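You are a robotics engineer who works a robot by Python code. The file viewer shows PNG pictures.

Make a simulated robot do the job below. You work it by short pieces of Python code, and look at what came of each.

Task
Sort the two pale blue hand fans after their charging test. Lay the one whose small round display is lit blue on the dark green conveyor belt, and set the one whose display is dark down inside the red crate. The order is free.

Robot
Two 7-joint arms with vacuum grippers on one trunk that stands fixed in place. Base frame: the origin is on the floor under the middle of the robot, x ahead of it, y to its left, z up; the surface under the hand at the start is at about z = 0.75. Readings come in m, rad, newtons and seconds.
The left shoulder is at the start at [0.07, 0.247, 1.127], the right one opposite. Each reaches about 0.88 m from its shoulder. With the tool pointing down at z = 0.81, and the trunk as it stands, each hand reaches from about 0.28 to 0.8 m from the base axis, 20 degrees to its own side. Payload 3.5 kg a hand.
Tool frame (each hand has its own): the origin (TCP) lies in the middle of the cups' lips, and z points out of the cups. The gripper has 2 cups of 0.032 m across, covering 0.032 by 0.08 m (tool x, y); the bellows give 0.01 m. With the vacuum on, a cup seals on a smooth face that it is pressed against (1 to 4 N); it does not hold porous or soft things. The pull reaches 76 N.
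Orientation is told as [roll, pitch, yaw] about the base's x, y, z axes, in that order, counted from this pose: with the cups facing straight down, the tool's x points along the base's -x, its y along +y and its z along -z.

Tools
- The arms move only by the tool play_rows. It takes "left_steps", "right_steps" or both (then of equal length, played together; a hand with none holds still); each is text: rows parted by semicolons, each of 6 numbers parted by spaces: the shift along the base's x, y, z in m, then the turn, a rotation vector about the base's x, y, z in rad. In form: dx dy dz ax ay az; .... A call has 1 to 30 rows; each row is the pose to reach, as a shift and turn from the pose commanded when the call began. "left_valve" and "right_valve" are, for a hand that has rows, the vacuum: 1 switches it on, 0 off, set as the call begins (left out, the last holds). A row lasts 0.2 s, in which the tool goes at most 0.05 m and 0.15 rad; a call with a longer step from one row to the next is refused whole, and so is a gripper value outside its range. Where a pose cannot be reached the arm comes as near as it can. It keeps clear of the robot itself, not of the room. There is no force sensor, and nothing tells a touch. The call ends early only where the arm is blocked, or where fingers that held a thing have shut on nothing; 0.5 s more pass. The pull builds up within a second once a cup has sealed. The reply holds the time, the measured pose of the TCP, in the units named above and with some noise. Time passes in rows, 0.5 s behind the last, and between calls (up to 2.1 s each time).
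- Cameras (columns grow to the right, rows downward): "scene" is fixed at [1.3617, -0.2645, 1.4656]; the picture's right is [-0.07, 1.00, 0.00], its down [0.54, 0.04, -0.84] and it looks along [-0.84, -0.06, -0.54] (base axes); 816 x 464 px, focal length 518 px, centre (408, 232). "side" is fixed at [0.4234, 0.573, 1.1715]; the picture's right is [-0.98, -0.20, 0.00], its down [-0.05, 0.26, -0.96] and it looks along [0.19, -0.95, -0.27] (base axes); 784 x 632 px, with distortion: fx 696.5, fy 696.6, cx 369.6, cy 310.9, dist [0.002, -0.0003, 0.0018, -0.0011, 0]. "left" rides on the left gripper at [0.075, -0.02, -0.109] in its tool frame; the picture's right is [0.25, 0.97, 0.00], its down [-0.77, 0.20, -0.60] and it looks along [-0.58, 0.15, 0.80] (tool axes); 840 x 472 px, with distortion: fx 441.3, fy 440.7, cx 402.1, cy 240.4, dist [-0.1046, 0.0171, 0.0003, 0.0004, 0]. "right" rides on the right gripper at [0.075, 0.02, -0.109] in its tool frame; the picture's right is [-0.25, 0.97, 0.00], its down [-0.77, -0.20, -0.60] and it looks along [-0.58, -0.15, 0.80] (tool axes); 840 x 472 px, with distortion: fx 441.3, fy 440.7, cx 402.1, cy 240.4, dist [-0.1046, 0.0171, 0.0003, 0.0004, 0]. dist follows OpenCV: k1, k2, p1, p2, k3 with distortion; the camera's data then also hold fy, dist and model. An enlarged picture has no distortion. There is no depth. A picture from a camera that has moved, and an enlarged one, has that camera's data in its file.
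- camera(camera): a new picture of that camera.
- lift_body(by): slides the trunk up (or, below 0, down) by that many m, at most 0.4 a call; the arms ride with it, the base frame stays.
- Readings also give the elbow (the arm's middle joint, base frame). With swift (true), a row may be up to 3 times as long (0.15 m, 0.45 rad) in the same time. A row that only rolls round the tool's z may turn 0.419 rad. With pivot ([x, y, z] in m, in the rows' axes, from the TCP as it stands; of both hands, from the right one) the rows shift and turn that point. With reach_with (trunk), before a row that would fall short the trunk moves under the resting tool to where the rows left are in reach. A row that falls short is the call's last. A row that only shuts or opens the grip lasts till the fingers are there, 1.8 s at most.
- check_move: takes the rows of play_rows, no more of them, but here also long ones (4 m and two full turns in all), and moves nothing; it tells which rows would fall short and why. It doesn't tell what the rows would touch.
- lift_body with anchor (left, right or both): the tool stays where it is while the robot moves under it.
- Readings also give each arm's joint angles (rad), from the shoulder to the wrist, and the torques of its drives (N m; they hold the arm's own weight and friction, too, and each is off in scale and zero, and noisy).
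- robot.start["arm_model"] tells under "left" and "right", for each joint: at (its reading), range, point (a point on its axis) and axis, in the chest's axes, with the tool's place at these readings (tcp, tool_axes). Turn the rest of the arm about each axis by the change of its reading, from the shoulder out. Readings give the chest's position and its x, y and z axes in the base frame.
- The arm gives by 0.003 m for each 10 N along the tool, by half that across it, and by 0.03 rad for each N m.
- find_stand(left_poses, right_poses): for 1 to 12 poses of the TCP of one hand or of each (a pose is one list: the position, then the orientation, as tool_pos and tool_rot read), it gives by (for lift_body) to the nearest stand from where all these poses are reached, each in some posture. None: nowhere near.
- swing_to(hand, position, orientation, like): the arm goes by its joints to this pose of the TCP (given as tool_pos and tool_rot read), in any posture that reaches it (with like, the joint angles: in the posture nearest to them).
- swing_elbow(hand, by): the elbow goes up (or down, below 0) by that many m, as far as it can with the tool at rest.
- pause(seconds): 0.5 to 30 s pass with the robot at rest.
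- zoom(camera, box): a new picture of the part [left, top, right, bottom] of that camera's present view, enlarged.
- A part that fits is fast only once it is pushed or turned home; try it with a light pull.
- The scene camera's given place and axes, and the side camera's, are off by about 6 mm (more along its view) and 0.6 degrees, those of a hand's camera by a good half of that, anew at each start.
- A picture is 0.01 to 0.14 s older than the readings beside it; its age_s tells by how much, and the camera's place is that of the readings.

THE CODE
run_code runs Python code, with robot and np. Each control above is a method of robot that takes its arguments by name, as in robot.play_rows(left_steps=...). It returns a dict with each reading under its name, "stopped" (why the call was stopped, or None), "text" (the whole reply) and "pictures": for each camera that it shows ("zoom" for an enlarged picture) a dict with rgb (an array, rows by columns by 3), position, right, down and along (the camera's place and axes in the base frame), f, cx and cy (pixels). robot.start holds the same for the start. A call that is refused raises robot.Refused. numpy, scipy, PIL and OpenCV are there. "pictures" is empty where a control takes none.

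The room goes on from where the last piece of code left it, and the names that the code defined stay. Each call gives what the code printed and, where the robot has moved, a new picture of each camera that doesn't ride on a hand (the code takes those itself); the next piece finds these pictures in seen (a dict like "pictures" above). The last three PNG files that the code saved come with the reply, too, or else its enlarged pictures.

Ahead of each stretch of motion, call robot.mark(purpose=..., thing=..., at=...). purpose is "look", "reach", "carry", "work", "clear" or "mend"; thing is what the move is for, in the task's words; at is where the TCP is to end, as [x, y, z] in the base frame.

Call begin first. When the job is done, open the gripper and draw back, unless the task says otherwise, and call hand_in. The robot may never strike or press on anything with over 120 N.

Request:
begin()

```text
The code runs in /workdir/runs/start0.
time_s: 0.0
left_tool_pos: [0.4565, -0.0435, 1.1622]
left_tool_rot: [0.0, 0.0, -0.001]
left_joint angles: [2.627, -0.11, 1.019, 1.48, 0.956, -1.103, 0.073]
left_joint torques: [17.64, 4.74, 2.17, -5.58, 0.07, 0.01, 0.05]
left_elbow: [0.2553, 0.1787, 1.4252]
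right_tool_pos: [0.3838, -0.5065, 1.239]
right_tool_rot: [-0.003, 0.0, -0.002]
right_joint angles: [2.937, 0.01, -0.935, 1.653, -0.634, -1.306, -0.307]
right_joint torques: [9.95, -7.61, -0.96, -7.07, -0.1, 0.11, 0.11]
right_elbow: [0.1603, -0.2757, 1.473]
trunk travel left (down, up): [-0.623, 0.217]
chest position: [-0.0005, -0.001, 1.1269]
chest axes: [[1.0, -0.0002, -0.0001], [0.0002, 1.0, 0.0002], [0.0001, -0.0002, 1.0]]
at 0 s; pictures: scene, side
```

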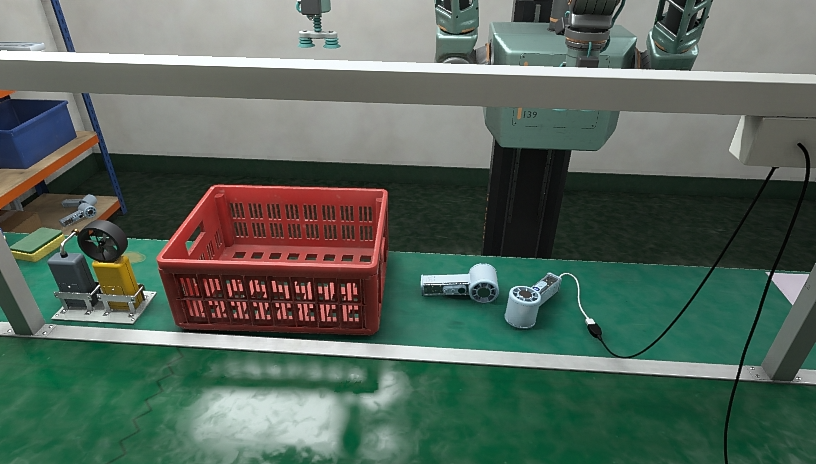

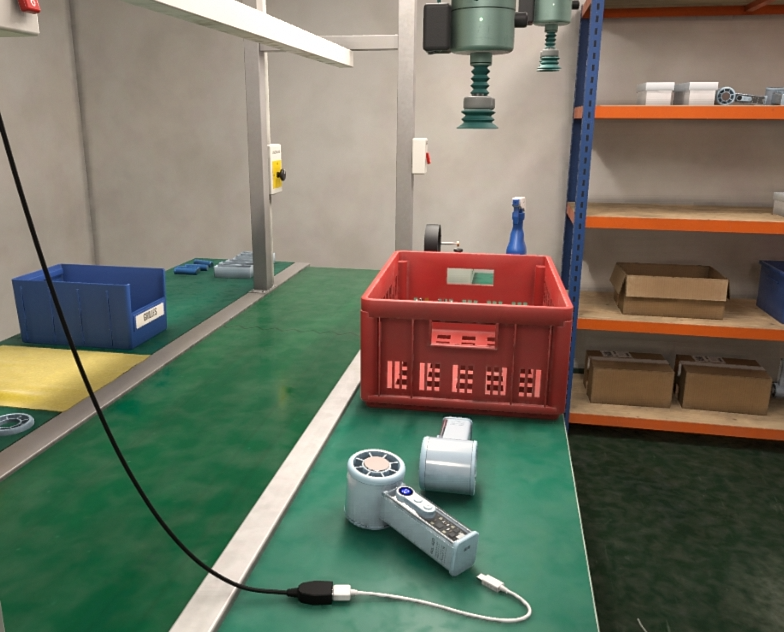

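```python
from PIL import Image
import cv2
def sv(p,n): Image.fromarray(np.asarray(p['rgb']).astype('uint8')).save(n)
print(robot.start.keys())
z1=robot.zoom(camera='scene',box=[400,235,620,360])['pictures']['zoom']
z2=robot.zoom(camera='side',box=[310,400,560,610])['pictures']['zoom']
sv(z1,'z1.png');sv(z2,'z2.png')
l=robot.camera(camera='left')['pictures']['left']; sv(l,'l.png')
for p in (z1,z2,l): print({k:(v if k!='rgb' else v.shape) for k,v in p.items()})
print(robot.start['arm_model'])
```

```text
dict_keys(['stopped', 'text', 'time_s', 'left_tool_pos', 'left_tool_rot', 'left_joint angles', 'left_joint torques', 'left_elbow', 'right_tool_pos', 'right_tool_rot', 'right_joint angles', 'right_joint torques', 'right_elbow', 'trunk travel left (down, up)', 'chest position', 'chest axes', 'pictures', 'arm_model'])
{'position': array([ 1.3617, -0.2645,  1.4656]), 'right': array([-0.0674,  0.9977,  0.    ]), 'down': array([ 0.5389,  0.0364, -0.8416]), 'along': array([-0.8397, -0.0568, -0.5401]), 'f': 1920.0, 'cx': 29.7, 'cy': -10.9, 'age_s': 0.072, 'rgb': (464, 816, 3)}
{'position': array([0.4234, 0.573 , 1.1715]), 'right': array([-0.9807, -0.1954,  0.    ]), 'down': array([-0.052 ,  0.2612, -0.9639]), 'along': array([ 0.1883, -0.9453, -0.2663]), 'f': 2117.0, 'cx': 192.9, 'cy': -270.6, 'age_s': 0.108, 'rgb': (636, 784, 3)}
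{'position': array([ 0.3811, -0.0618,  1.2704]), 'right': array([-2.535e-01,  9.673e-01,  7.000e-04]), 'down': array([0.7713, 0.2018, 0.6037]), 'along': array([ 0.5837,  0.1536, -0.7973]), 'f': 441.3, 'cx': 402.1, 'cy': 240.4, 'fy': 440.7, 'dist': array([-0.1046,  0.0171,  0.0003,  0.0004,  0.    ]), 'model': 'radial', 'age_s': 0.045, 'rgb': (472, 840, 3)}
{'left': {'at': [2.62724, -0.11083, 1.01857, 1.47986, 0.95627, -1.10322, 0.07348], 'range': [[-1.15192, 2.96706], [-0.40143, 2.56563], [-2.56563, 2.56563], [0.03491, 2.51327], [-1.46608, 1.46608], [-2.00713, 2.00713], [-3.00197, 3.00197]], 'point': [[0.0699, 0.1744, 0.0001], [0.0699, 0.2469, 0.0], [0.1223, 0.2351, 0.0928], [0.2573, 0.1812, 0.2986], [0.3873, -0.0382, 0.2598], [0.4564, -0.0433, 0.2248], [0.4564, -0.0433, 0.1698]], 'axis': [[0.0, -1.0, 0.0002], [-0.8707, 0.0001, 0.4919], [-0.4889, 0.1104, -0.8654], [0.7698, 0.5213, -0.3684], [0.4496, -0.0331, 0.8926], [-0.0735, -0.9973, 0.0001], [0.0, 0.0001, 1.0]], 'slides': [False, False, False, False, False, False, False], 'tcp': [0.4564, -0.0433, 0.0348], 'tool_axes': [[-1.0, 0.0002, 0.0], [0.0002, 1.0, -0.0001], [0.0, -0.0001, -1.0]]}, 'right': {'at': [2.93687, 0.00977, -0.9348, 1.65352, -0.63408, -1.30551, -0.30683], 'range': [[-1.15192, 2.96706], [-0.40143, 2.56563], [-2.56563, 2.56563], [0.03491, 2.51327], [-1.46608, 1.46608], [-2.00713, 2.00713], [-3.00197, 3.00197]], 'point': [[0.0699, -0.174, 0.0001], [0.0699, -0.2465, 0.0001], [0.0916, -0.2476, 0.1051], [0.1605, -0.275, 0.3459], [0.3119, -0.4824, 0.3225], [0.3834, -0.5052, 0.3021], [0.3833, -0.5054, 0.2471]], 'axis': [[0.0, -1.0, 0.0002], [0.9792, 0.0, -0.2031], [0.2031, -0.0096, 0.9791], [0.7889, 0.5939, -0.1578], [-0.2504, 0.0761, -0.9652], [-0.3031, -0.9529, 0.0035], [-0.0006, -0.0035, -1.0]], 'slides': [False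, False, False, False, False, False, False], 'tcp': [0.3833, -0.5059, 0.1121], 'tool_axes': [[-1.0, 0.0011, 0.0006], [0.0011, 1.0, -0.0035], [-0.0006, -0.0035, -1.0]]}}
at 0 s; pictures: z1.png, z2.png, l.png
```

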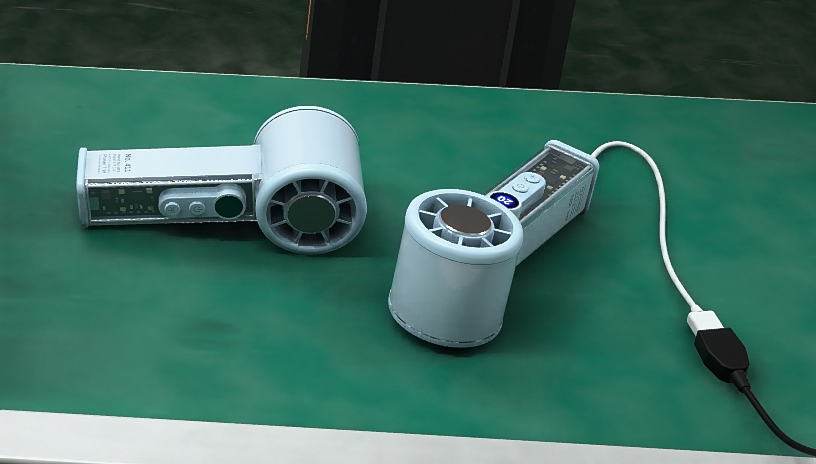

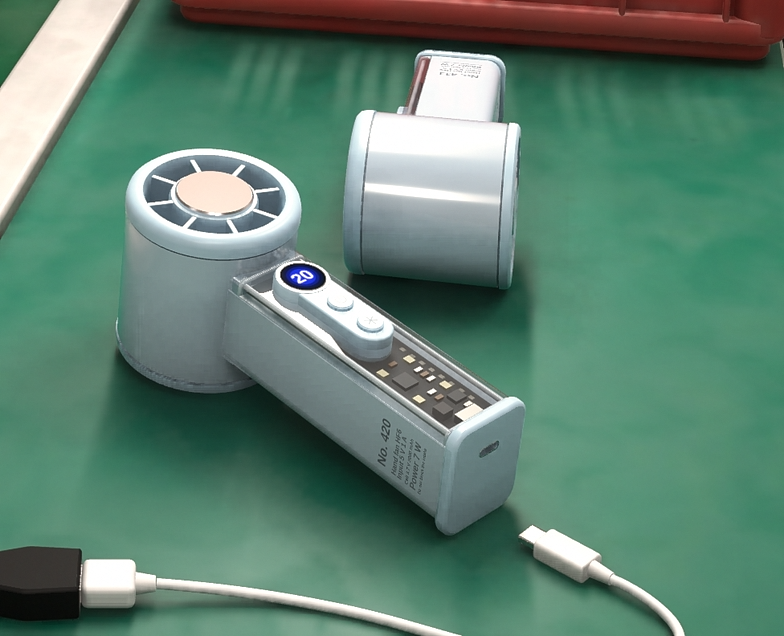

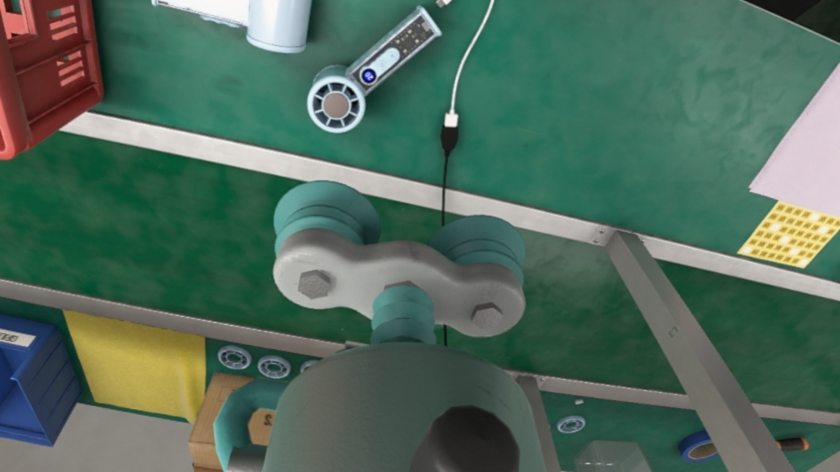

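```python
z3=robot.zoom(camera='left',box=[280,0,480,145])['pictures']['zoom']
r=robot.camera(camera='right')['pictures']['right']
z4=robot.zoom(camera='left',box=[130,0,330,100])['pictures']['zoom']
sv(z3,'z3.png');sv(r,'r.png');sv(z4,'z4.png')
for p in (z3,r,z4): print({k:(v if k!='rgb' else v.shape) for k,v in p.items()})
```

```text
{'position': array([ 0.3811, -0.0618,  1.2704]), 'right': array([-2.535e-01,  9.673e-01,  7.000e-04]), 'down': array([0.7713, 0.2018, 0.6037]), 'along': array([ 0.5837,  0.1536, -0.7973]), 'f': 1351.9, 'cx': 491.4, 'cy': 768.6, 'age_s': 0.045, 'rgb': (475, 840, 3)}
{'position': array([ 0.3093, -0.487 ,  1.3465]), 'right': array([ 0.2547,  0.9671, -0.0027]), 'down': array([ 0.7703, -0.2012,  0.6051]), 'along': array([ 0.5846, -0.1562, -0.7961]), 'f': 441.3, 'cx': 402.1, 'cy': 240.4, 'fy': 440.7, 'dist': array([-0.1046,  0.0171,  0.0003,  0.0004,  0.    ]), 'model': 'radial', 'age_s': 0.017, 'rgb': (472, 840, 3)}
{'position': array([ 0.3811, -0.0618,  1.2704]), 'right': array([-2.535e-01,  9.673e-01,  7.000e-04]), 'down': array([0.7713, 0.2018, 0.6037]), 'along': array([ 0.5837,  0.1536, -0.7973]), 'f': 1681.4, 'cx': 1118.7, 'cy': 1003.7, 'age_s': 0.045, 'rgb': (475, 840, 3)}
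at 0 s; pictures: z3.png, r.png, z4.png
```

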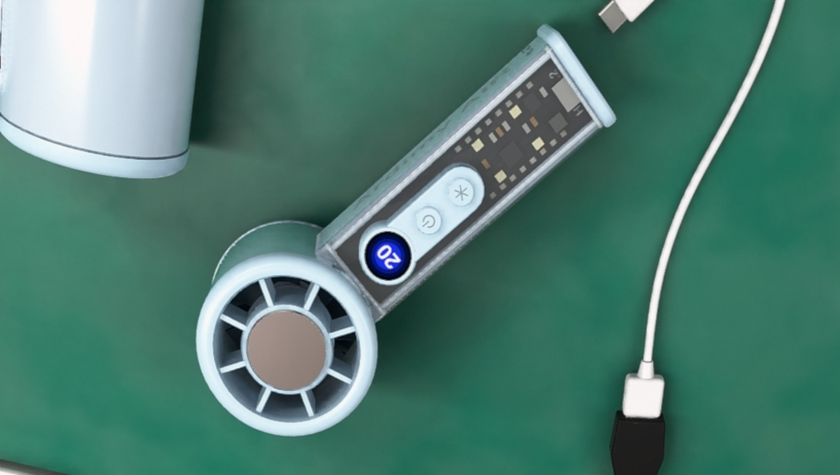

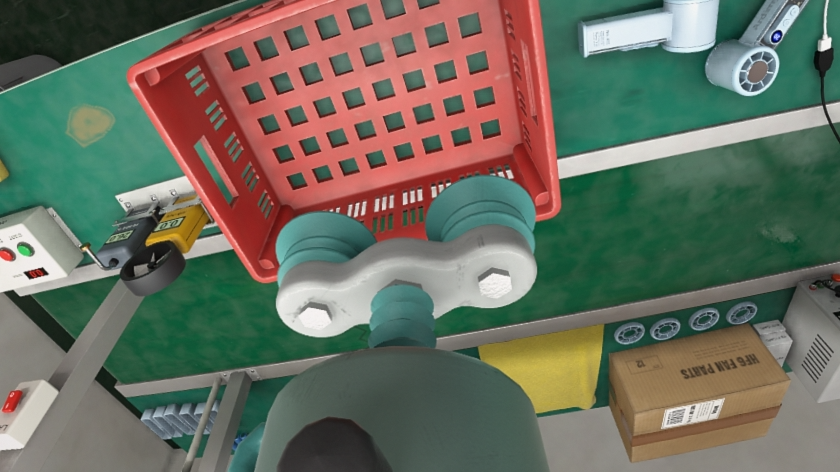

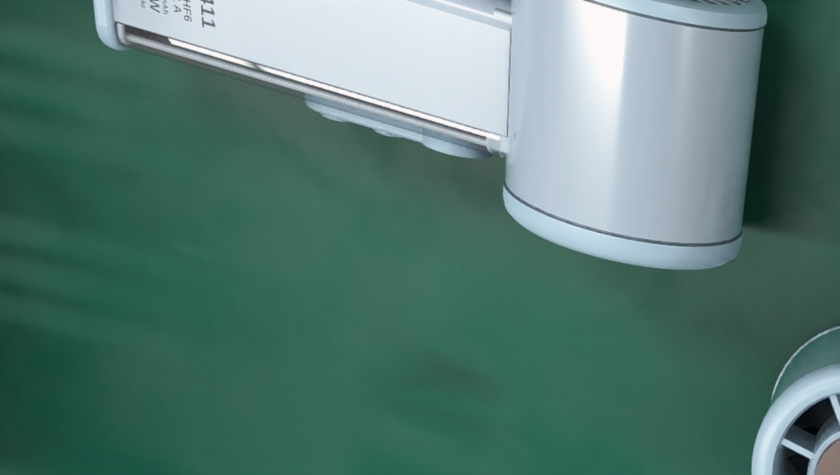

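```python
z5=robot.zoom(camera='right',box=[570,0,820,110])['pictures']['zoom']
z6=robot.zoom(camera='scene',box=[410,250,546,327])['pictures']['zoom']
z7=robot.zoom(camera='scene',box=[470,260,606,337])['pictures']['zoom']
sv(z5,'z5.png');sv(z6,'z6.png');sv(z7,'z7.png')
S=robot.start['pictures']
def ray(p,u,v):
    fx=p['f'];fy=p.get('fy',fx)
    if 'dist' in p and p['dist'] is not None:
        K=np.array([[fx,0,p['cx']],[0,fy,p['cy']],[0,0,1.]])
        x,y=cv2.undistortPoints(np.array([[[u,v]]],float),K,np.array(p['dist'],float))[0,0]
    else: x,y=(u-p['cx'])/fx,(v-p['cy'])/fy
    d=np.array(p['right'])*x+np.array(p['down'])*y+np.array(p['along'])
    return np.array(p['position'],float),d/np.linalg.norm(d)
def onz(p,u,v,z):
    o,d=ray(p,u,v);return o+d*(z-o[2])/d[2]
def tri(*obs):
    A=np.zeros((3,3));b=np.zeros(3);rs=[ray(*o) for o in obs]
    for o,d in rs:
        M=np.eye(3)-np.outer(d,d);A+=M;b+=M@o
    X=np.linalg.solve(A,b)
    return X,[float(np.linalg.norm(np.cross(X-o,d))) for o,d in rs]
def proj(p,X):
    X=np.asarray(X,float)-p['position'];z=X@p['along']
    x,y=X@p['right']/z,X@p['down']/z
    if 'dist' in p:
        k1,k2,p1,p2,k3=p['dist'];r2=x*x+y*y;s=1+k1*r2+k2*r2*r2
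        x,y=x*s+2*p1*x*y+p2*(r2+2*x*x),y*s+p1*(r2+2*y*y)+2*p2*x*y
    return np.stack([p['cx']+p['f']*x,p['cy']+p.get('fy',p['f'])*y],-1)
np.set_printoptions(precision=4,suppress=True)
print('disc',tri((z1,465,218),(z2,214,192),(z3,286,349)))
print('display',tri((z1,504,201),(z2,302,277),(z3,388,256)))
print('usb',tri((z1,706,322),(z2,108,578),(z3,643,396)))
```

```text
disc (array([ 0.5537, -0.0883,  0.8153]), [0.003317866366398532, 0.006146372333042024, 0.004042031579597499])
display (array([ 0.5189, -0.0612,  0.8007]), [0.003716931871343759, 0.006813344862667657, 0.00430076427949355])
usb (array([0.5603, 0.0468, 0.7563]), [0.0036350225701161144, 0.006184165597194728, 0.0036663242957408327])
at 0 s; pictures: z5.png, z6.png, z7.png
```

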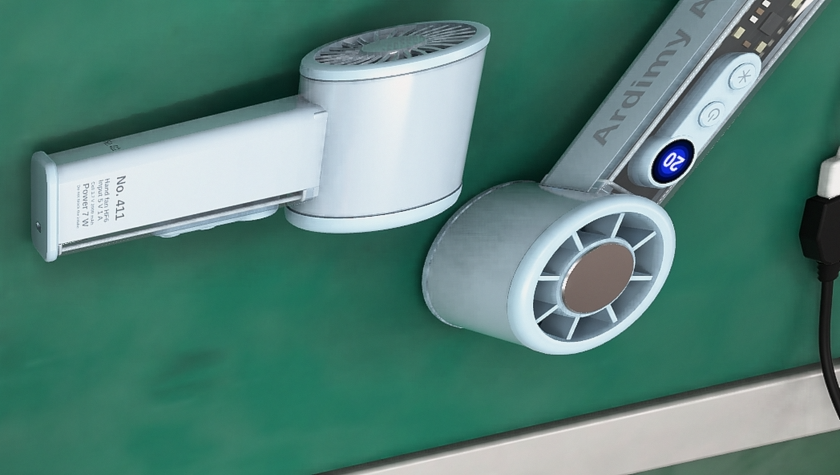

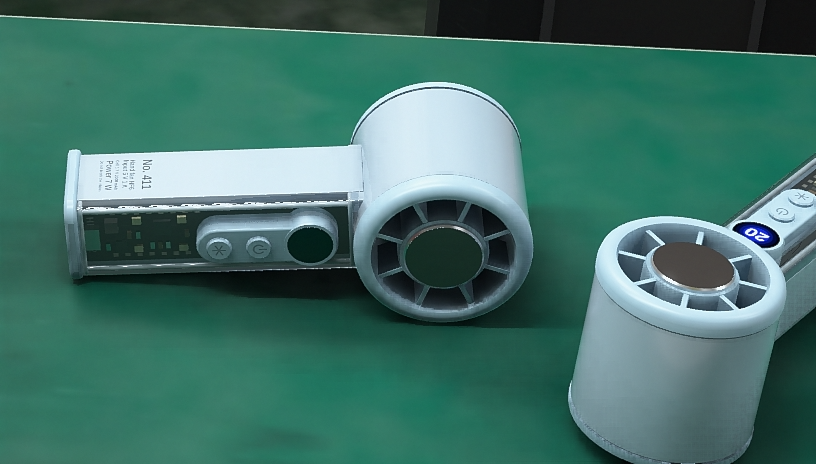

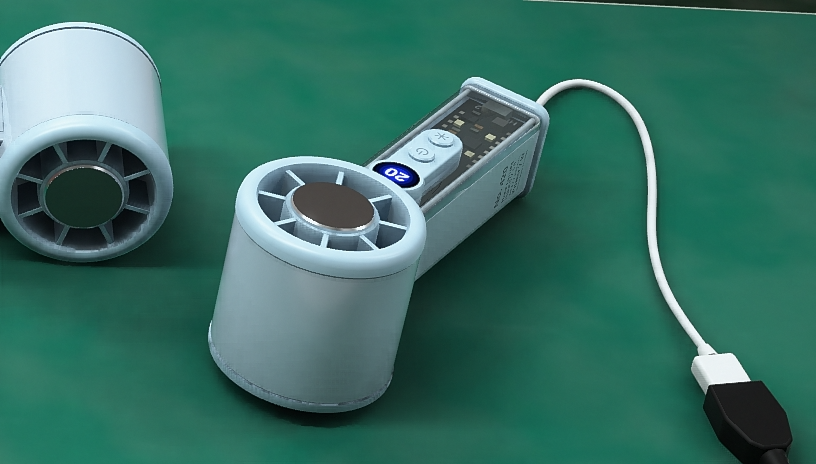

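```python
a1=robot.zoom(camera='left',box=[290,60,430,139])['pictures']['zoom']
a2=robot.zoom(camera='left',box=[335,0,475,79])['pictures']['zoom']
a3=robot.zoom(camera='side',box=[335,440,505,580])['pictures']['zoom']
sv(a1,'a1.png');sv(a2,'a2.png');sv(a3,'a3.png')
```

```text
at 0 s; pictures: a1.png, a2.png, a3.png
```

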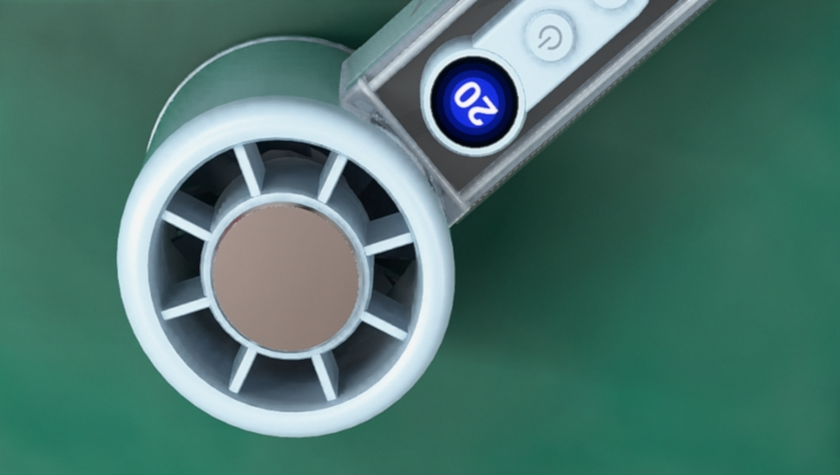

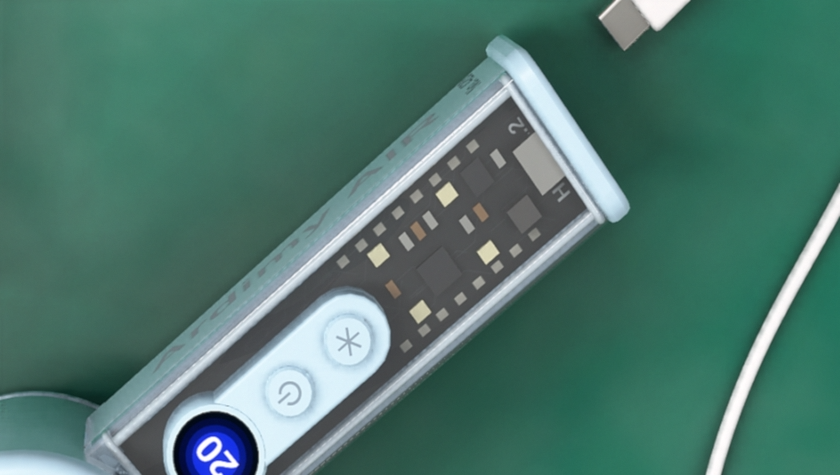

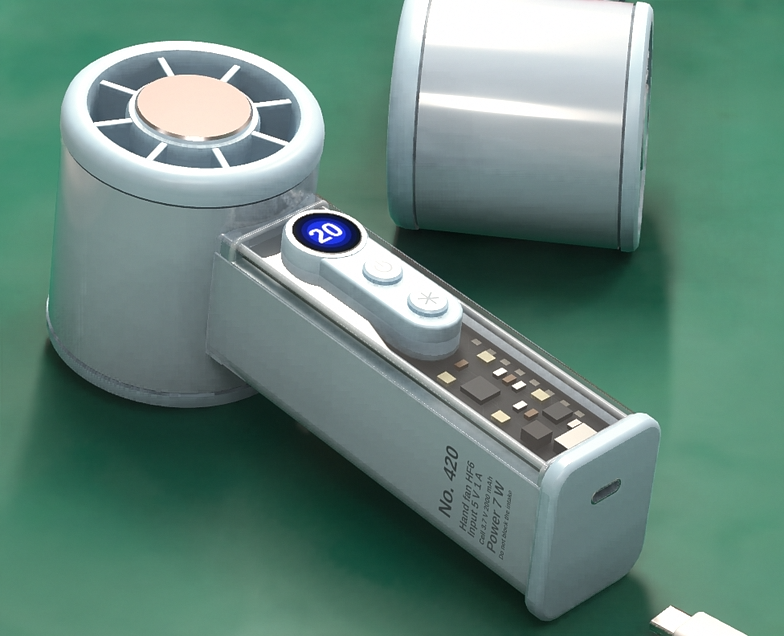

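```python
b1=robot.zoom(camera='right',box=[700,0,840,100])['pictures']['zoom']
b2=robot.zoom(camera='right',box=[572,0,722,85])['pictures']['zoom']
b3=robot.zoom(camera='side',box=[385,400,515,505])['pictures']['zoom']
sv(b1,'b1.png');sv(b2,'b2.png');sv(b3,'b3.png')
```

```text
at 0 s; pictures: b1.png, b2.png, b3.png
```

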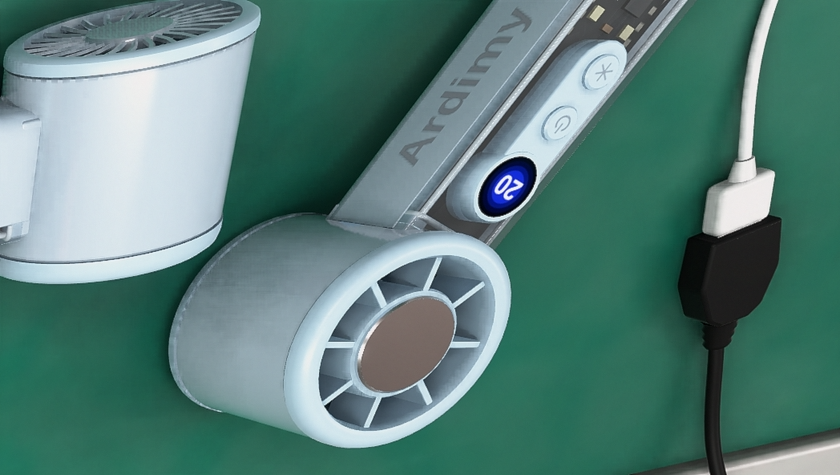

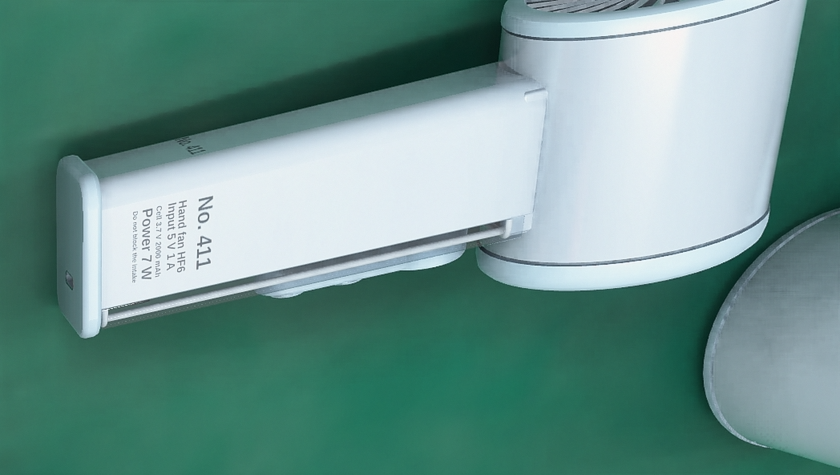

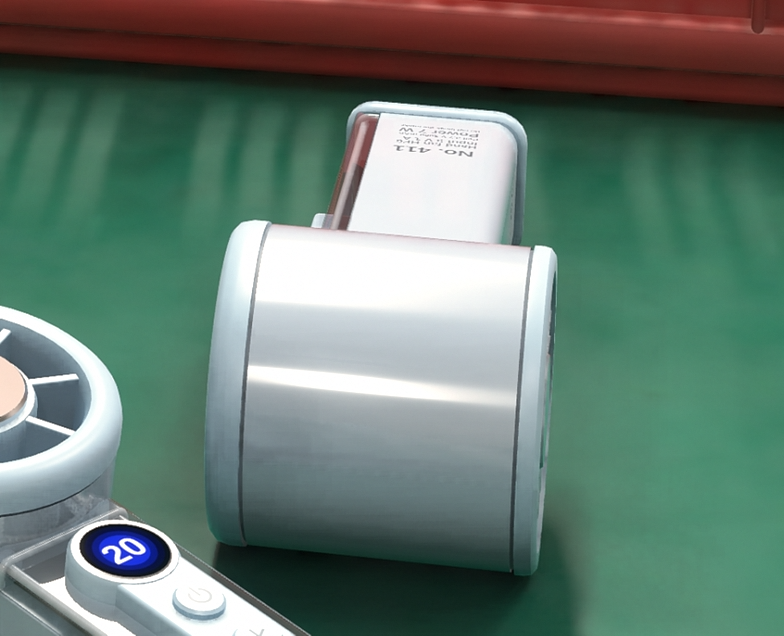

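```python
from scipy.optimize import least_squares
from scipy.spatial.transform import Rotation as Ro
for p in (z1,z6,z7,S['scene']): p['cam']='scene'
for p in (z2,a3,b3,S['side']): p['cam']='side'
for p in (l,z3,z4,a1,a2): p['cam']='left'
for p in (r,z5,b1,b2): p['cam']='right'
OBS={
'disc':[(a1,286,277),(a3,195,105),(b1,408,344),(z7,333,205)],
'disp':[(a1,475,102),(a3,327,232),(b1,508,187),(z7,396,175)],
'pow':[(a2,290,392),(a3,383,267),(b1,561,123),(z7,421,152)],
'star':[(a2,348,342),(a3,429,298),(b1,604,72),(z7,441,136)],
'y1':[(a2,378,255),(a3,486,356),(b1,596,13)],
'y2':[(a2,420,311),(a3,446,377),(z7,471,156)],
'y3':[(a2,488,252),(a3,502,417),(z7,490,137)],
'y4':[(a2,446,194),(a3,540,394)],
'tip':[(a2,612,33),(a3,659,612)],
'usb':[(z3,644,398),(z2,108,573),(b1,745,203),(z7,721,371)],
't1':[(b2,203,266),(z4,209,22),(z6,146,186),(b3,397,149)],
'tN':[(b2,206,202),(z6,147,162),(b3,467,153)],
}
CAMS=['scene','side','left','right']
def corr(p,C):
    c=C[p['cam']];B=np.stack([p['right'],p['down'],p['along']],1)
    q=dict(p);q['position']=p['position']+B@c[:3]
    B2=B@Ro.from_rotvec(c[3:]).as_matrix()
    q['right'],q['down'],q['along']=B2.T;return q
SIG={'scene':[.004,.004,.007,.007,.007,.007],'side':[.004,.004,.007,.007,.007,.007],'left':[.002,.002,.004,.004,.004,.004],'right':[.002,.002,.004,.004,.004,.004]}
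def ba(OBS,extra=None):
    names=list(OBS);X0=np.concatenate([tri(*OBS[n])[0] for n in names])
    def f(x):
        C={c:x[6*i:6*i+6] for i,c in enumerate(CAMS)};P=x[24:].reshape(-1,3);res=[C[c]/SIG[c] for c in CAMS]
        for n,X in zip(names,P):
            for p,u,v in OBS[n]: res.append((proj(corr(p,C),X)-[u,v])/1.5)
        if extra: res.append(extra(C,dict(zip(names,P))))
        return np.concatenate(res)
    s=least_squares(f,np.r_[np.zeros(24),X0],x_scale=.003,loss='soft_l1')
    C={c:s.x[6*i:6*i+6] for i,c in enumerate(CAMS)}
    return C,dict(zip(names,s.x[24:].reshape(-1,3))),s
C,P,s=ba(OBS)
print(C);print(P);print(np.abs(s.fun[24:]).max())
u=P['disp']-P['star'];print('axis',(P['y2']-P['y3'])/np.linalg.norm(P['y2']-P['y3']),(P['pow']-P['star'])/np.linalg.norm(P['pow']-P['star']))
A1=corr(a1,C);A2=corr(a2,C)
print('disc dia',np.linalg.norm(onz(A1,212,277,P['disc'][2])-onz(A1,360,277,P['disc'][2])),'hub',np.linalg.norm(onz(A1,201,277,P['disc'][2])-onz(A1,371,277,P['disc'][2])),'head',np.linalg.norm(onz(A1,118,270,P['disc'][2]-.005)-onz(A1,454,270,P['disc'][2]-.005)))
print('handle w',np.linalg.norm(onz(A2,503,73,.79)-onz(A2,605,222,.79)))
print('free len',np.linalg.norm(onz(A2,380,308,.795)-onz(A2,556,145,.79)))
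c1=robot.zoom(camera='left',box=[260,165,540,323])['pictures']['zoom'];c1['cam']='left'
c2=robot.zoom(camera='right',box=[265,165,545,323])['pictures']['zoom'];c2['cam']='right'
def toolR(rot): return Ro.from_euler('xyz',rot).as_matrix()@np.diag([-1,1,-1.])
def circ(c,e1,e2,rad,n=72):
    t=np.linspace(0,2*np.pi,n);return c+rad*(np.outer(np.cos(t),e1)+np.outer(np.sin(t),e2))
def draw(p,curves,name,col=(255,0,0)):
    im=np.ascontiguousarray(p['rgb']).astype('uint8').copy()
    for cu in curves:
        uv=proj(p,cu)
        cv2.polylines(im,[np.round(uv*16).astype(np.int32)],False,col,1,cv2.LINE_AA,4)
    Image.fromarray(im).save(name)
def cups(pos,rot,rad=.016):
    R=toolR(rot);return [circ(np.array(pos)+s*.024*R[:,1],R[:,0],R[:,1],rad) for s in (-1,1)]
draw(c1,cups(robot.start['left_tool_pos'],robot.start['left_tool_rot']),'c1.png')
draw(c2,cups(robot.start['right_tool_pos'],robot.start['right_tool_rot']),'c2.png')
c3=robot.zoom(camera='side',box=[410,0,590,145])['pictures']['zoom'];c3['cam']='side'
draw(corr(c3,C),cups(robot.start['left_tool_pos'],robot.start['left_tool_rot'])+cups(robot.start['right_tool_pos'],robot.start['right_tool_rot']),'c3.png')
```

```text
{'scene': array([-0.0019, -0.0002, -0.0046,  0.0002, -0.0033, -0.014 ]), 'side': array([-0.006 ,  0.0001,  0.0018, -0.0005, -0.0031, -0.0045]), 'left': array([-0.0003, -0.0015, -0.0038,  0.0016, -0.0034,  0.0011]), 'right': array([ 0.0012, -0.0001, -0.0004, -0.001 ,  0.0036, -0.0017])}
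{'disc': array([ 0.5552, -0.0902,  0.8156]), 'disp': array([ 0.5197, -0.0631,  0.8018]), 'pow': array([ 0.5054, -0.0523,  0.8009]), 'star': array([ 0.4944, -0.0438,  0.7998]), 'y1': array([ 0.4812, -0.0417,  0.7884]), 'y2': array([ 0.4888, -0.0317,  0.7882]), 'y3': array([ 0.4759, -0.0222,  0.7864]), 'y4': array([ 0.4685, -0.0322,  0.7865]), 'tip': array([ 0.4403, -0.0073,  0.7543]), 'usb': array([0.561 , 0.0456, 0.759 ]), 't1': array([ 0.4915, -0.2712,  0.7853]), 'tN': array([ 0.4762, -0.2712,  0.7855])}
1.1902964683520925
axis [ 0.7982 -0.5925  0.1088] [ 0.791  -0.6066  0.08  ]
disc dia 0.027276582759343006 hub 0.03133120994170537 head 0.06249651972703787
handle w 0.03076147436562494
free len 0.041245945667340175
at 0 s; pictures: c1.png, c2.png, c3.png
```

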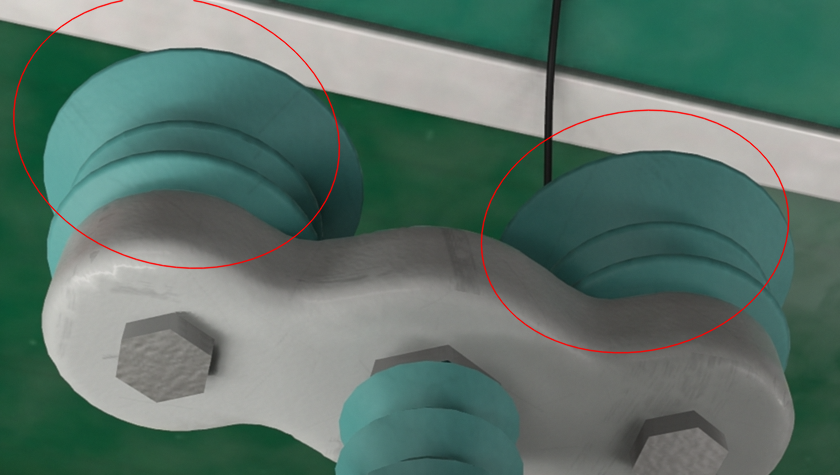

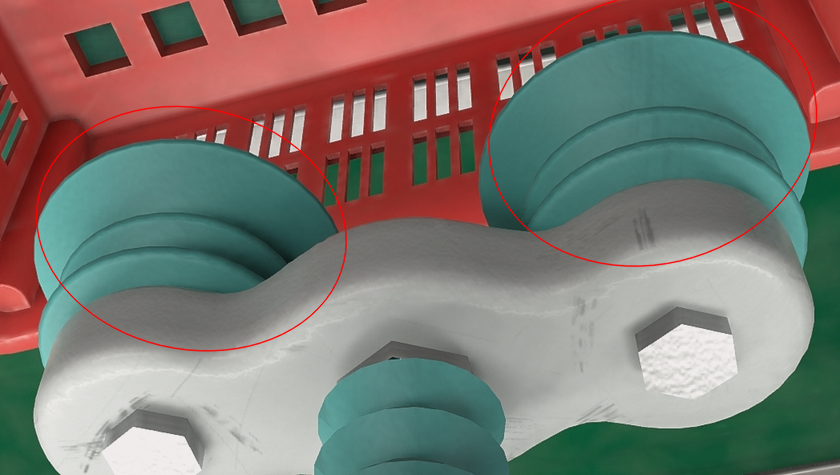

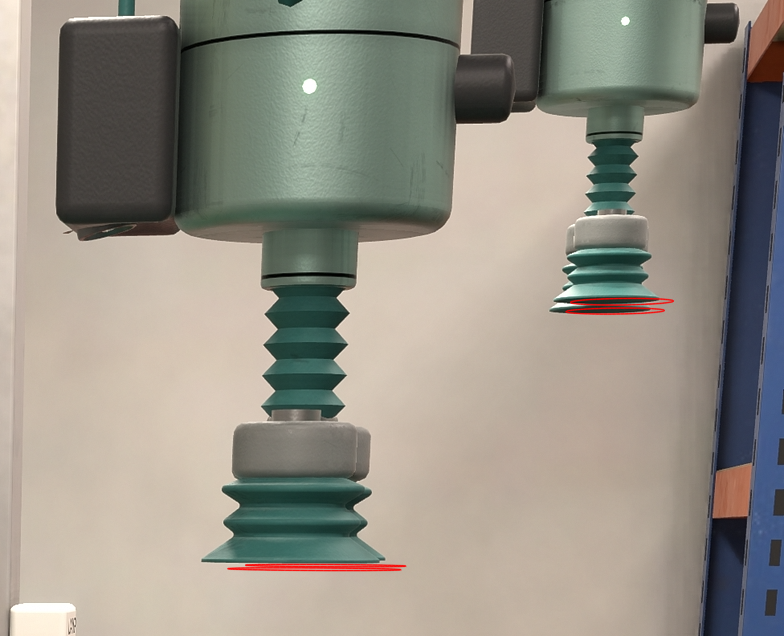

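```python
for i in range(3):
    q=robot.camera(camera='left');print(q['text'], q['pictures']['left']['position'],q['pictures']['left']['along'])
c4=robot.zoom(camera='scene',box=[250,0,386,77])['pictures']['zoom'];c4['cam']='scene'
draw(corr(c4,C),cups(robot.start['right_tool_pos'],robot.start['right_tool_rot']),'c4.png')
c5=robot.zoom(camera='scene',box=[130,175,420,345])['pictures']['zoom'];c5['cam']='scene';sv(c5,'c5.png')
c6=robot.zoom(camera='side',box=[345,235,590,430])['pictures']['zoom'];c6['cam']='side';sv(c6,'c6.png')
```

```text
taken [ 0.3811 -0.0618  1.2704] [ 0.5837  0.1536 -0.7973]
taken [ 0.3811 -0.0618  1.2704] [ 0.5837  0.1536 -0.7973]
taken [ 0.3811 -0.0618  1.2704] [ 0.5837  0.1536 -0.7973]
at 0 s; pictures: c4.png, c5.png, c6.png
```

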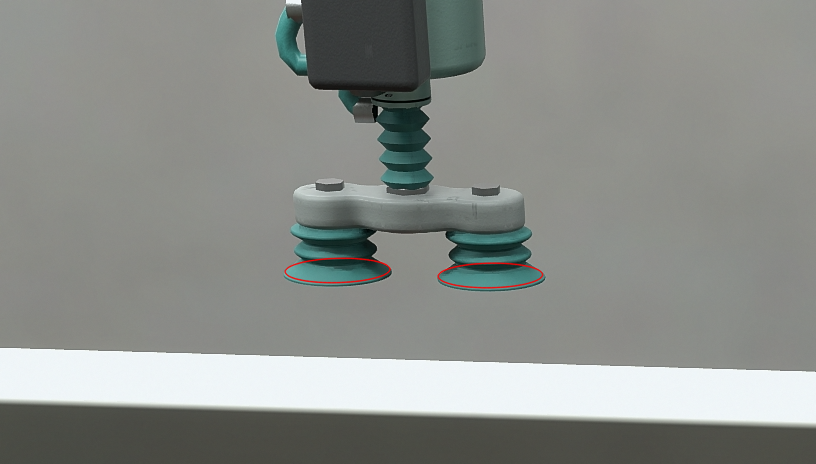

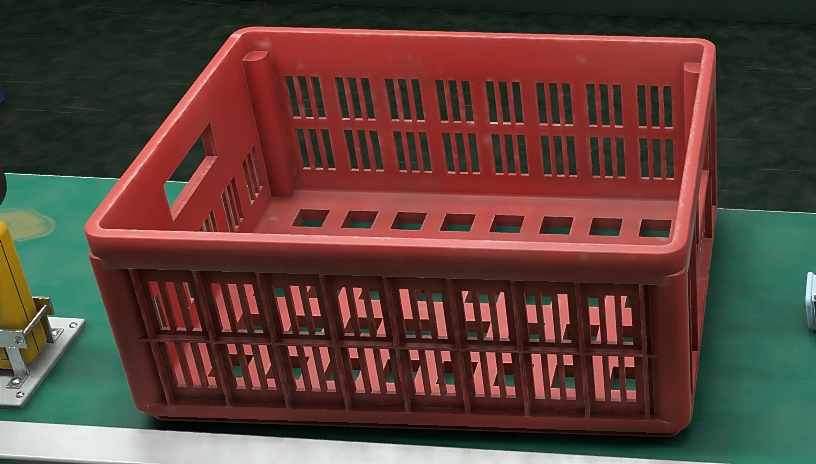

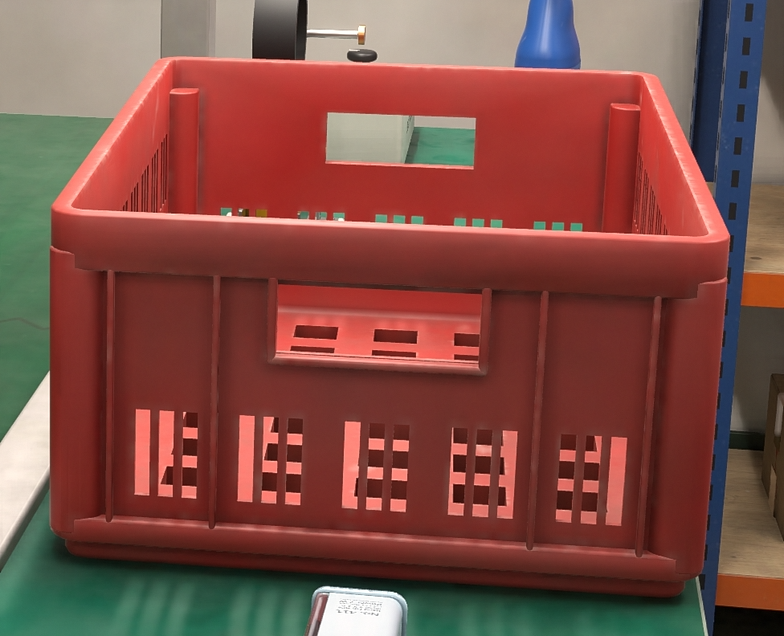

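```python
from scipy.ndimage import map_coordinates, gaussian_filter
st=robot.start
TL=(np.array([0.4563,-0.0438,1.1620]),[0,0,-0.0005]);TR=(np.array([0.3834,-0.5067,1.239]),[-0.0033,0,-0.0015])
def edges(p,curve,shift,idx,w=10):
    im=gaussian_filter(p['rgb'].astype(float),(1,1,0));uv=proj(p,curve)+shift;c=uv.mean(0);out=[]
    for i in idx:
        n=uv[i]-c;n/=np.linalg.norm(n);t=np.arange(-w,w+.1,.25);pts=uv[i]+np.outer(t,n)
        v=np.stack([map_coordinates(im[...,k],[pts[:,1],pts[:,0]],order=1) for k in range(3)],1)
        g=np.linalg.norm(v[8:]-v[:-8],axis=1);out.append(pts[4+g.argmax()])
    return np.array(out)
E={}
cl=cups(*TL);cr=cups(*TR)
def upper(p,cu,shift,ymax):
    uv=proj(p,cu)+shift;return [i for i in range(71) if uv[i,1]<ymax(uv[i,0])]
for key,p,cu,top,ym in [('l0',c1,cl[0],(190,48),lambda x:170 if x<200 else 215),('l1',c1,cl[1],(660,151),lambda x:225 if x<650 else 265),('r0',c2,cr[0],(170,140),lambda x:260 if x<150 else 220),('r1',c2,cr[1],(655,31),lambda x:200 if x<650 else 165))]:
    uv=proj(p,cu);k=uv[:,1].argmin()
    sh=np.array([0,top[1]-uv[k,1]])
    sh[0]={'l0':203.5-(uv[:,0].min()+uv[:,0].max())/2,'l1':793-uv[:,0].max(),'r0':34-uv[:,0].min(),'r1':644.5-(uv[:,0].min()+uv[:,0].max())/2}[key]
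    E[key]=edges(p,cu,sh,upper(p,cu,sh,ym),8)
def extra(C,P):
    res=[]
    for key,p,T,s in [('l0',c1,TL,-1),('l1',c1,TL,1),('r0',c2,TR,-1),('r1',c2,TR,1)]:
        q=corr(p,C);R=toolR(T[1]);c=T[0]+s*.024*R[:,1]-.0003*R[:,2]
        for u,v in E[key][::3]:
            res.append((np.linalg.norm(onz(q,u,v,c[2])-c)-.016)/.0004)
    q=corr(c3,C);res+=[(proj(q,cl[1])[:,0].min()-202)/2,(proj(q,cl[1])[:,1].mean()-562)/2,(proj(q,cl[0])[:,0].max()-385)/2,(proj(q,cr[0])[:,0].min()-550)/2,(proj(q,cr[1])[:,1].mean()-301)/2]
    q=corr(c4,C);res+=[(proj(q,cr[0])[:,0].min()-285)/2,(proj(q,cr[1])[:,0].max()-545)/2,(proj(q,cr[0])[:,1].max()-286)/2,(proj(q,cr[1])[:,1].max()-291)/2]
    return np.array(res)
OBS['h1']=[(c6,476,118),(c5,210,122)]
OBS['h2']=[(c6,326,164),(c5,173,221)]
C,P,s=ba(OBS,extra)
print(C);print(P);print(np.round(s.fun[24:],1))
draw(corr(c1,C),cl,'c1.png');draw(corr(c2,C),cr,'c2.png')
c7=robot.zoom(camera='right',box=[110,0,590,290])['pictures']['zoom'];c7['cam']='right';sv(c7,'c7.png')
```

```text
Traceback (most recent call last):
  File "code8", line 15
    for key,p,cu,top,ym in [('l0',c1,cl[0],(190,48),lambda x:170 if x<200 else 215),('l1',c1,cl[1],(660,151),lambda x:225 if x<650 else 265),('r0',c2,cr[0],(170,140),lambda x:260 if x<150 else 220),('r1',c2,cr[1],(655,31),lambda x:200 if x<650 else 165))]:
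                                                                                                                                                                                                                                                             ^
SyntaxError: closing parenthesis ')' does not match opening parenthesis '['
at 0 s; pictures: none, as the robot has not moved
```

```python
from scipy.ndimage import map_coordinates, gaussian_filter
st=robot.start
TL=(np.array([0.4563,-0.0438,1.1620]),[0,0,-0.0005]);TR=(np.array([0.3834,-0.5067,1.239]),[-0.0033,0,-0.0015])
def edges(p,curve,shift,idx,w=10):
    im=gaussian_filter(p['rgb'].astype(float),(1,1,0));uv=proj(p,curve)+shift;c=uv.mean(0);out=[]
    for i in idx:
        n=uv[i]-c;n/=np.linalg.norm(n);t=np.arange(-w,w+.1,.25);pts=uv[i]+np.outer(t,n)
        v=np.stack([map_coordinates(im[...,k],[pts[:,1],pts[:,0]],order=1) for k in range(3)],1)
        g=np.linalg.norm(v[8:]-v[:-8],axis=1);out.append(pts[4+g.argmax()])
    return np.array(out)
E={}
cl=cups(*TL);cr=cups(*TR)
def upper(p,cu,shift,ymax):
    uv=proj(p,cu)+shift;return [i for i in range(71) if uv[i,1]<ymax(uv[i,0])]
for key,p,cu,top,ym in [('l0',c1,cl[0],(190,48),lambda x:170 if x<200 else 215),('l1',c1,cl[1],(660,151),lambda x:225 if x<650 else 265),('r0',c2,cr[0],(170,140),lambda x:260 if x<150 else 220),('r1',c2,cr[1],(655,31),lambda x:200 if x<650 else 165)]:
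    uv=proj(p,cu);k=uv[:,1].argmin()
    sh=np.array([0,top[1]-uv[k,1]])
    sh[0]={'l0':203.5-(uv[:,0].min()+uv[:,0].max())/2,'l1':793-uv[:,0].max(),'r0':34-uv[:,0].min(),'r1':644.5-(uv[:,0].min()+uv[:,0].max())/2}[key]
    E[key]=edges(p,cu,sh,upper(p,cu,sh,ym),8)
def extra(C,P):
    res=[]
    for key,p,T,s in [('l0',c1,TL,-1),('l1',c1,TL,1),('r0',c2,TR,-1),('r1',c2,TR,1)]:
        q=corr(p,C);R=toolR(T[1]);c=T[0]+s*.024*R[:,1]-.0003*R[:,2]
        for u,v in E[key][::3]:
            res.append((np.linalg.norm(onz(q,u,v,c[2])-c)-.016)/.0004)
    q=corr(c3,C);res+=[(proj(q,cl[1])[:,0].min()-202)/2,(proj(q,cl[1])[:,1].mean()-562)/2,(proj(q,cl[0])[:,0].max()-385)/2,(proj(q,cr[0])[:,0].min()-550)/2,(proj(q,cr[1])[:,1].mean()-301)/2]
    q=corr(c4,C);res+=[(proj(q,cr[0])[:,0].min()-285)/2,(proj(q,cr[1])[:,0].max()-545)/2,(proj(q,cr[0])[:,1].max()-286)/2,(proj(q,cr[1])[:,1].max()-291)/2]
    return np.array(res)
OBS['h1']=[(c6,476,118),(c5,210,122)]
OBS['h2']=[(c6,326,164),(c5,173,221)]
C,P,s=ba(OBS,extra)
print(C);print(P);print(np.round(s.fun[24:],1))
draw(corr(c1,C),cl,'c1.png');draw(corr(c2,C),cr,'c2.png')
c7=robot.zoom(camera='right',box=[110,0,590,290])['pictures']['zoom'];c7['cam']='right';sv(c7,'c7.png')
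```

```text
{'scene': array([-0.0036, -0.0007, -0.0014,  0.0018, -0.0031, -0.0123]), 'side': array([-0.0019,  0.0027,  0.0036,  0.0028, -0.0024, -0.0019]), 'left': array([-0.0016, -0.0032, -0.0052,  0.005 , -0.0035,  0.0026]), 'right': array([-0.0001, -0.0033, -0.0021, -0.0016,  0.0018, -0.0018])}
{'disc': array([ 0.5515, -0.0923,  0.8153]), 'disp': array([ 0.5162, -0.0651,  0.8014]), 'pow': array([ 0.5019, -0.0543,  0.8005]), 'star': array([ 0.4908, -0.0458,  0.7993]), 'y1': array([ 0.4777, -0.0436,  0.7878]), 'y2': array([ 0.4852, -0.0336,  0.7877]), 'y3': array([ 0.4724, -0.0241,  0.7859]), 'y4': array([ 0.465 , -0.0341,  0.786 ]), 'tip': array([ 0.4368, -0.0092,  0.7538]), 'usb': array([0.5575, 0.0434, 0.7585]), 't1': array([ 0.4876, -0.2731,  0.7853]), 'tN': array([ 0.4725, -0.273 ,  0.7855]), 'h1': array([ 0.4516, -0.774 ,  0.8892]), 'h2': array([ 0.5411, -0.7713,  0.8571])}
[ 0.1  0.2  0.   0.2  0.1  0.  -0.6 -0.2 -0.1 -0.  -0.5  0.1  0.1 -0.4
 -0.2 -0.2 -0.4 -0.2 -0.1 -0.   0.3 -0.   0.3  0.3  0.3 -0.6 -0.7 -0.7
 -0.2 -0.1  0.3  0.4  0.2 -0.2 -0.1 -0.1 -0.1  0.1  0.2  0.3 -0.1  0.3
 -1.2 -0.7  0.2 -0.7 -0.6 -0.4  0.3  0.5  0.  -0.  -0.  -0.  -0.2  0.8
  1.5  0.2 -0.8  0.2  0.6  0.4  0.1  0.3  0.3 -0.1  0.  -0.3 -0.   0.1
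  0.1  0.9  0.1 -0.4 -0.3  0.6  0.5 -0.7  0.2  0.4 -0.1  0.2 -0.  -0.2
 -0.   0.  -0.  -0.  -0.3 -0.3  1.4 -0.4  0.3  1.1  0.8  0.2 -0.1 -0.6
 -0.4 -0.2  0.1 -0.1  1.1 -0.5  0.1  0.7  0.7 -0.5  0.3  0.2 -0.1 -0.
  0.1  0.2  0.5  0.8  0.4  0.1 -0.1 -0.1 -0.3 -0.6 -0.2 -0.2 -0.1  0.3
  0.9  1.   0.8  0.3  0.1 -0.3  1.   0.3 -0.9  0.2 -0.3  0.3 -0.7  0.
 -0. ]
at 0 s; pictures: c1.png, c2.png, c7.png
```

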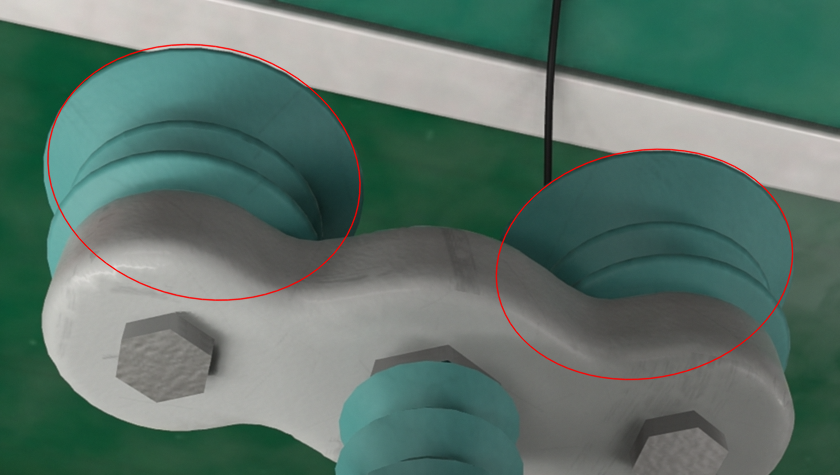

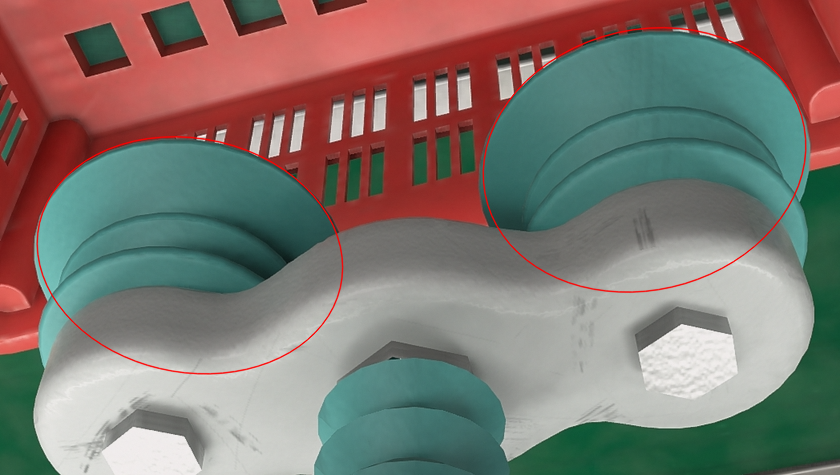

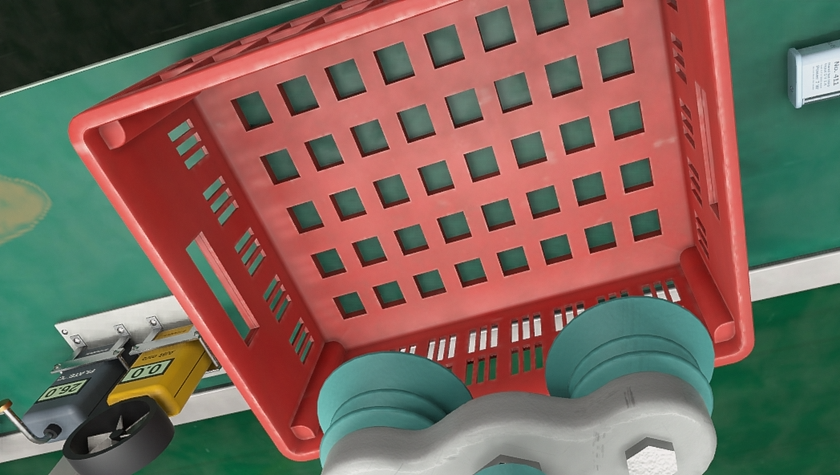

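```python
K=lambda p:corr(p,C)
def T(*o): return tri(*[(K(p),u,v) for p,u,v in o])
print('crate corners')
print(T((c5,240,31),(c6,652,76),(c7,75,125)))
print(T((c5,90,232),(c6,166,60),(c7,293,460)))
print(T((c5,682,251),(c6,60,210),(c7,742,355)))
print(T((c5,710,42),(c6,722,240)))
print('floor hole',T((c5,311,218),(c7,252,111)),T((c5,556,224),(c7,495,28)))
sc=S['scene'];sd=S['side']
print('near rail',[onz(K(sc),u,v,.752) for u,v in [(500,352),(500,364)]],[onz(K(sd),u,v,.752) for u,v in [(215,630),(170,630)]],[onz(K(l),u,v,.752) for u,v in [(400,175),(400,197)]])
print('far rail',[onz(K(sd),u,v,.752) for u,v in [(0,478),(150,373),(262,295)]],[onz(K(l),u,v,.752) for u,v in [(200,318),(600,383)]],[onz(K(r),u,v,.752) for u,v in [(700,291),(600,309)]])
print('post',T((sc,780,374),(l,622,240)),T((sc,28,330),(sd,262,290)))
# overhead bar: lines along y
def liney(p,u,v):
    o,d=ray(K(p),u,v);return o[[0,2]],d[[0,2]]
def x2(a,b):
    t=np.linalg.solve(np.c_[a[1],-b[1]],b[0]-a[0]);return a[0]+a[1]*t[0]
for a in [(408,62),(408,71),(408,104)]:
    print(a,[x2(liney(sc,*a),liney(sd,*b)) for b in [(352,52),(352,66),(330,66)]])
d1=robot.zoom(camera='side',box=[0,0,440,330])['pictures']['zoom'];sv(d1,'d1.png')
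# dark fan
print('dark: front-top edge',T((b2,105,310),(z6,82,201),(z4,117,22)),T((b2,503,220),(z6,349,194),(z4,489,133)))
print('back', T((b2,101,183),(z6,81,156)),T((b2,540,85),(z6,360,147)))
for uv,z in [((103,200),.7835),((104,303),.7835),((105,320),.7835),((527,98),.796),((505,215),.796),((505,232),.796)]: print(uv,onz(K(b2),*uv,z))
for uv,z in [((380,114),.7835),((360,116),.7835),((505,125),.7835),((520,140),.780),((347,229),.791),((490,240),.791)]: print(uv,onz(K(b3),*uv,z))
```

```text
crate corners
(array([ 0.3508, -0.7819,  0.9163]), [0.0029664729509747355, 0.002074666090896022, 0.0034872644744249107])
(array([ 0.6413, -0.7695,  0.9189]), [0.0003257060483553946, 0.00020869944858783286, 0.000424570813102585])
(array([ 0.6272, -0.3826,  0.9189]), [0.004611437587621042, 0.00128940897987397, 0.004261199681721481])
(array([ 0.3376, -0.3926,  0.9188]), [0.0005789282128541422, 0.0005789282128542745])
floor hole (array([ 0.3952, -0.7345,  0.7596]), [0.0008571439337560996, 0.0008571439337561606]) (array([ 0.3869, -0.5217,  0.7611]), [0.0007925126468345477, 0.000792512646834526])
near rail [array([ 0.6504, -0.1426,  0.752 ]), array([ 0.6808, -0.1448,  0.752 ])] [array([0.6522, 0.1076, 0.752 ]), array([0.6895, 0.115 , 0.752 ])] [array([0.649 , 0.0024, 0.752 ]), array([0.6821, 0.0109, 0.752 ])]
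far rail [array([ 1.0118, -0.0848,  0.752 ]), array([ 1.0142, -0.4526,  0.752 ]), array([ 1.0168, -1.014 ,  0.752 ])] [array([ 1.0066, -0.2679,  0.752 ]), array([1.004 , 0.5114, 0.752 ])] [array([ 1.01  , -0.0691,  0.752 ]), array([ 1.0059, -0.2672,  0.752 ])]
post (array([0.6679, 0.3524, 0.7569]), [0.0019501681451720401, 0.0019501681451721345]) (array([ 0.8969, -0.8116,  0.8877]), [0.07776300566387716, 0.07776300566387753])
(408, 62) [array([0.8147, 1.3258]), array([1.285 , 1.4469]), array([2.417 , 1.7386])]
(408, 71) [array([0.7441, 1.2971]), array([1.2588, 1.4384]), array([3.9012, 2.1639])]
(408, 104) [array([0.1407, 1.0522]), array([1.7179, 1.5875]), array([0.7848, 1.2708])]
dark: front-top edge (array([ 0.4936, -0.2962,  0.7826]), [0.00035700570738472407, 0.0006345889709084228, 0.0005951205163538419]) (array([ 0.4937, -0.2023,  0.7916]), [0.0007081940817825112, 0.0005378625388556781, 0.000447553408829026])
back (array([ 0.463 , -0.2969,  0.7791]), [0.0005480015370074206, 0.0005480015370073954]) (array([ 0.4642, -0.1974,  0.7906]), [0.00010833379392493744, 0.00010833379392496204])
(103, 200) [ 0.4658 -0.2973  0.7835]
(104, 303) [ 0.4911 -0.2969  0.7835]
(105, 320) [ 0.4955 -0.2966  0.7835]
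(527, 98) [ 0.4648 -0.203   0.796 ]
(505, 215) [ 0.4909 -0.205   0.796 ]
(505, 232) [ 0.495  -0.2046  0.796 ]
(380, 114) [ 0.4932 -0.2945  0.7835]
(360, 116) [ 0.4974 -0.2926  0.7835]
(505, 125) [ 0.4656 -0.2942  0.7835]
(520, 140) [ 0.4622 -0.2947  0.78  ]
(347, 229) [ 0.4933 -0.2192  0.791 ]
(490, 240) [ 0.4642 -0.2199  0.791 ]
at 0 s; pictures: d1.png
```

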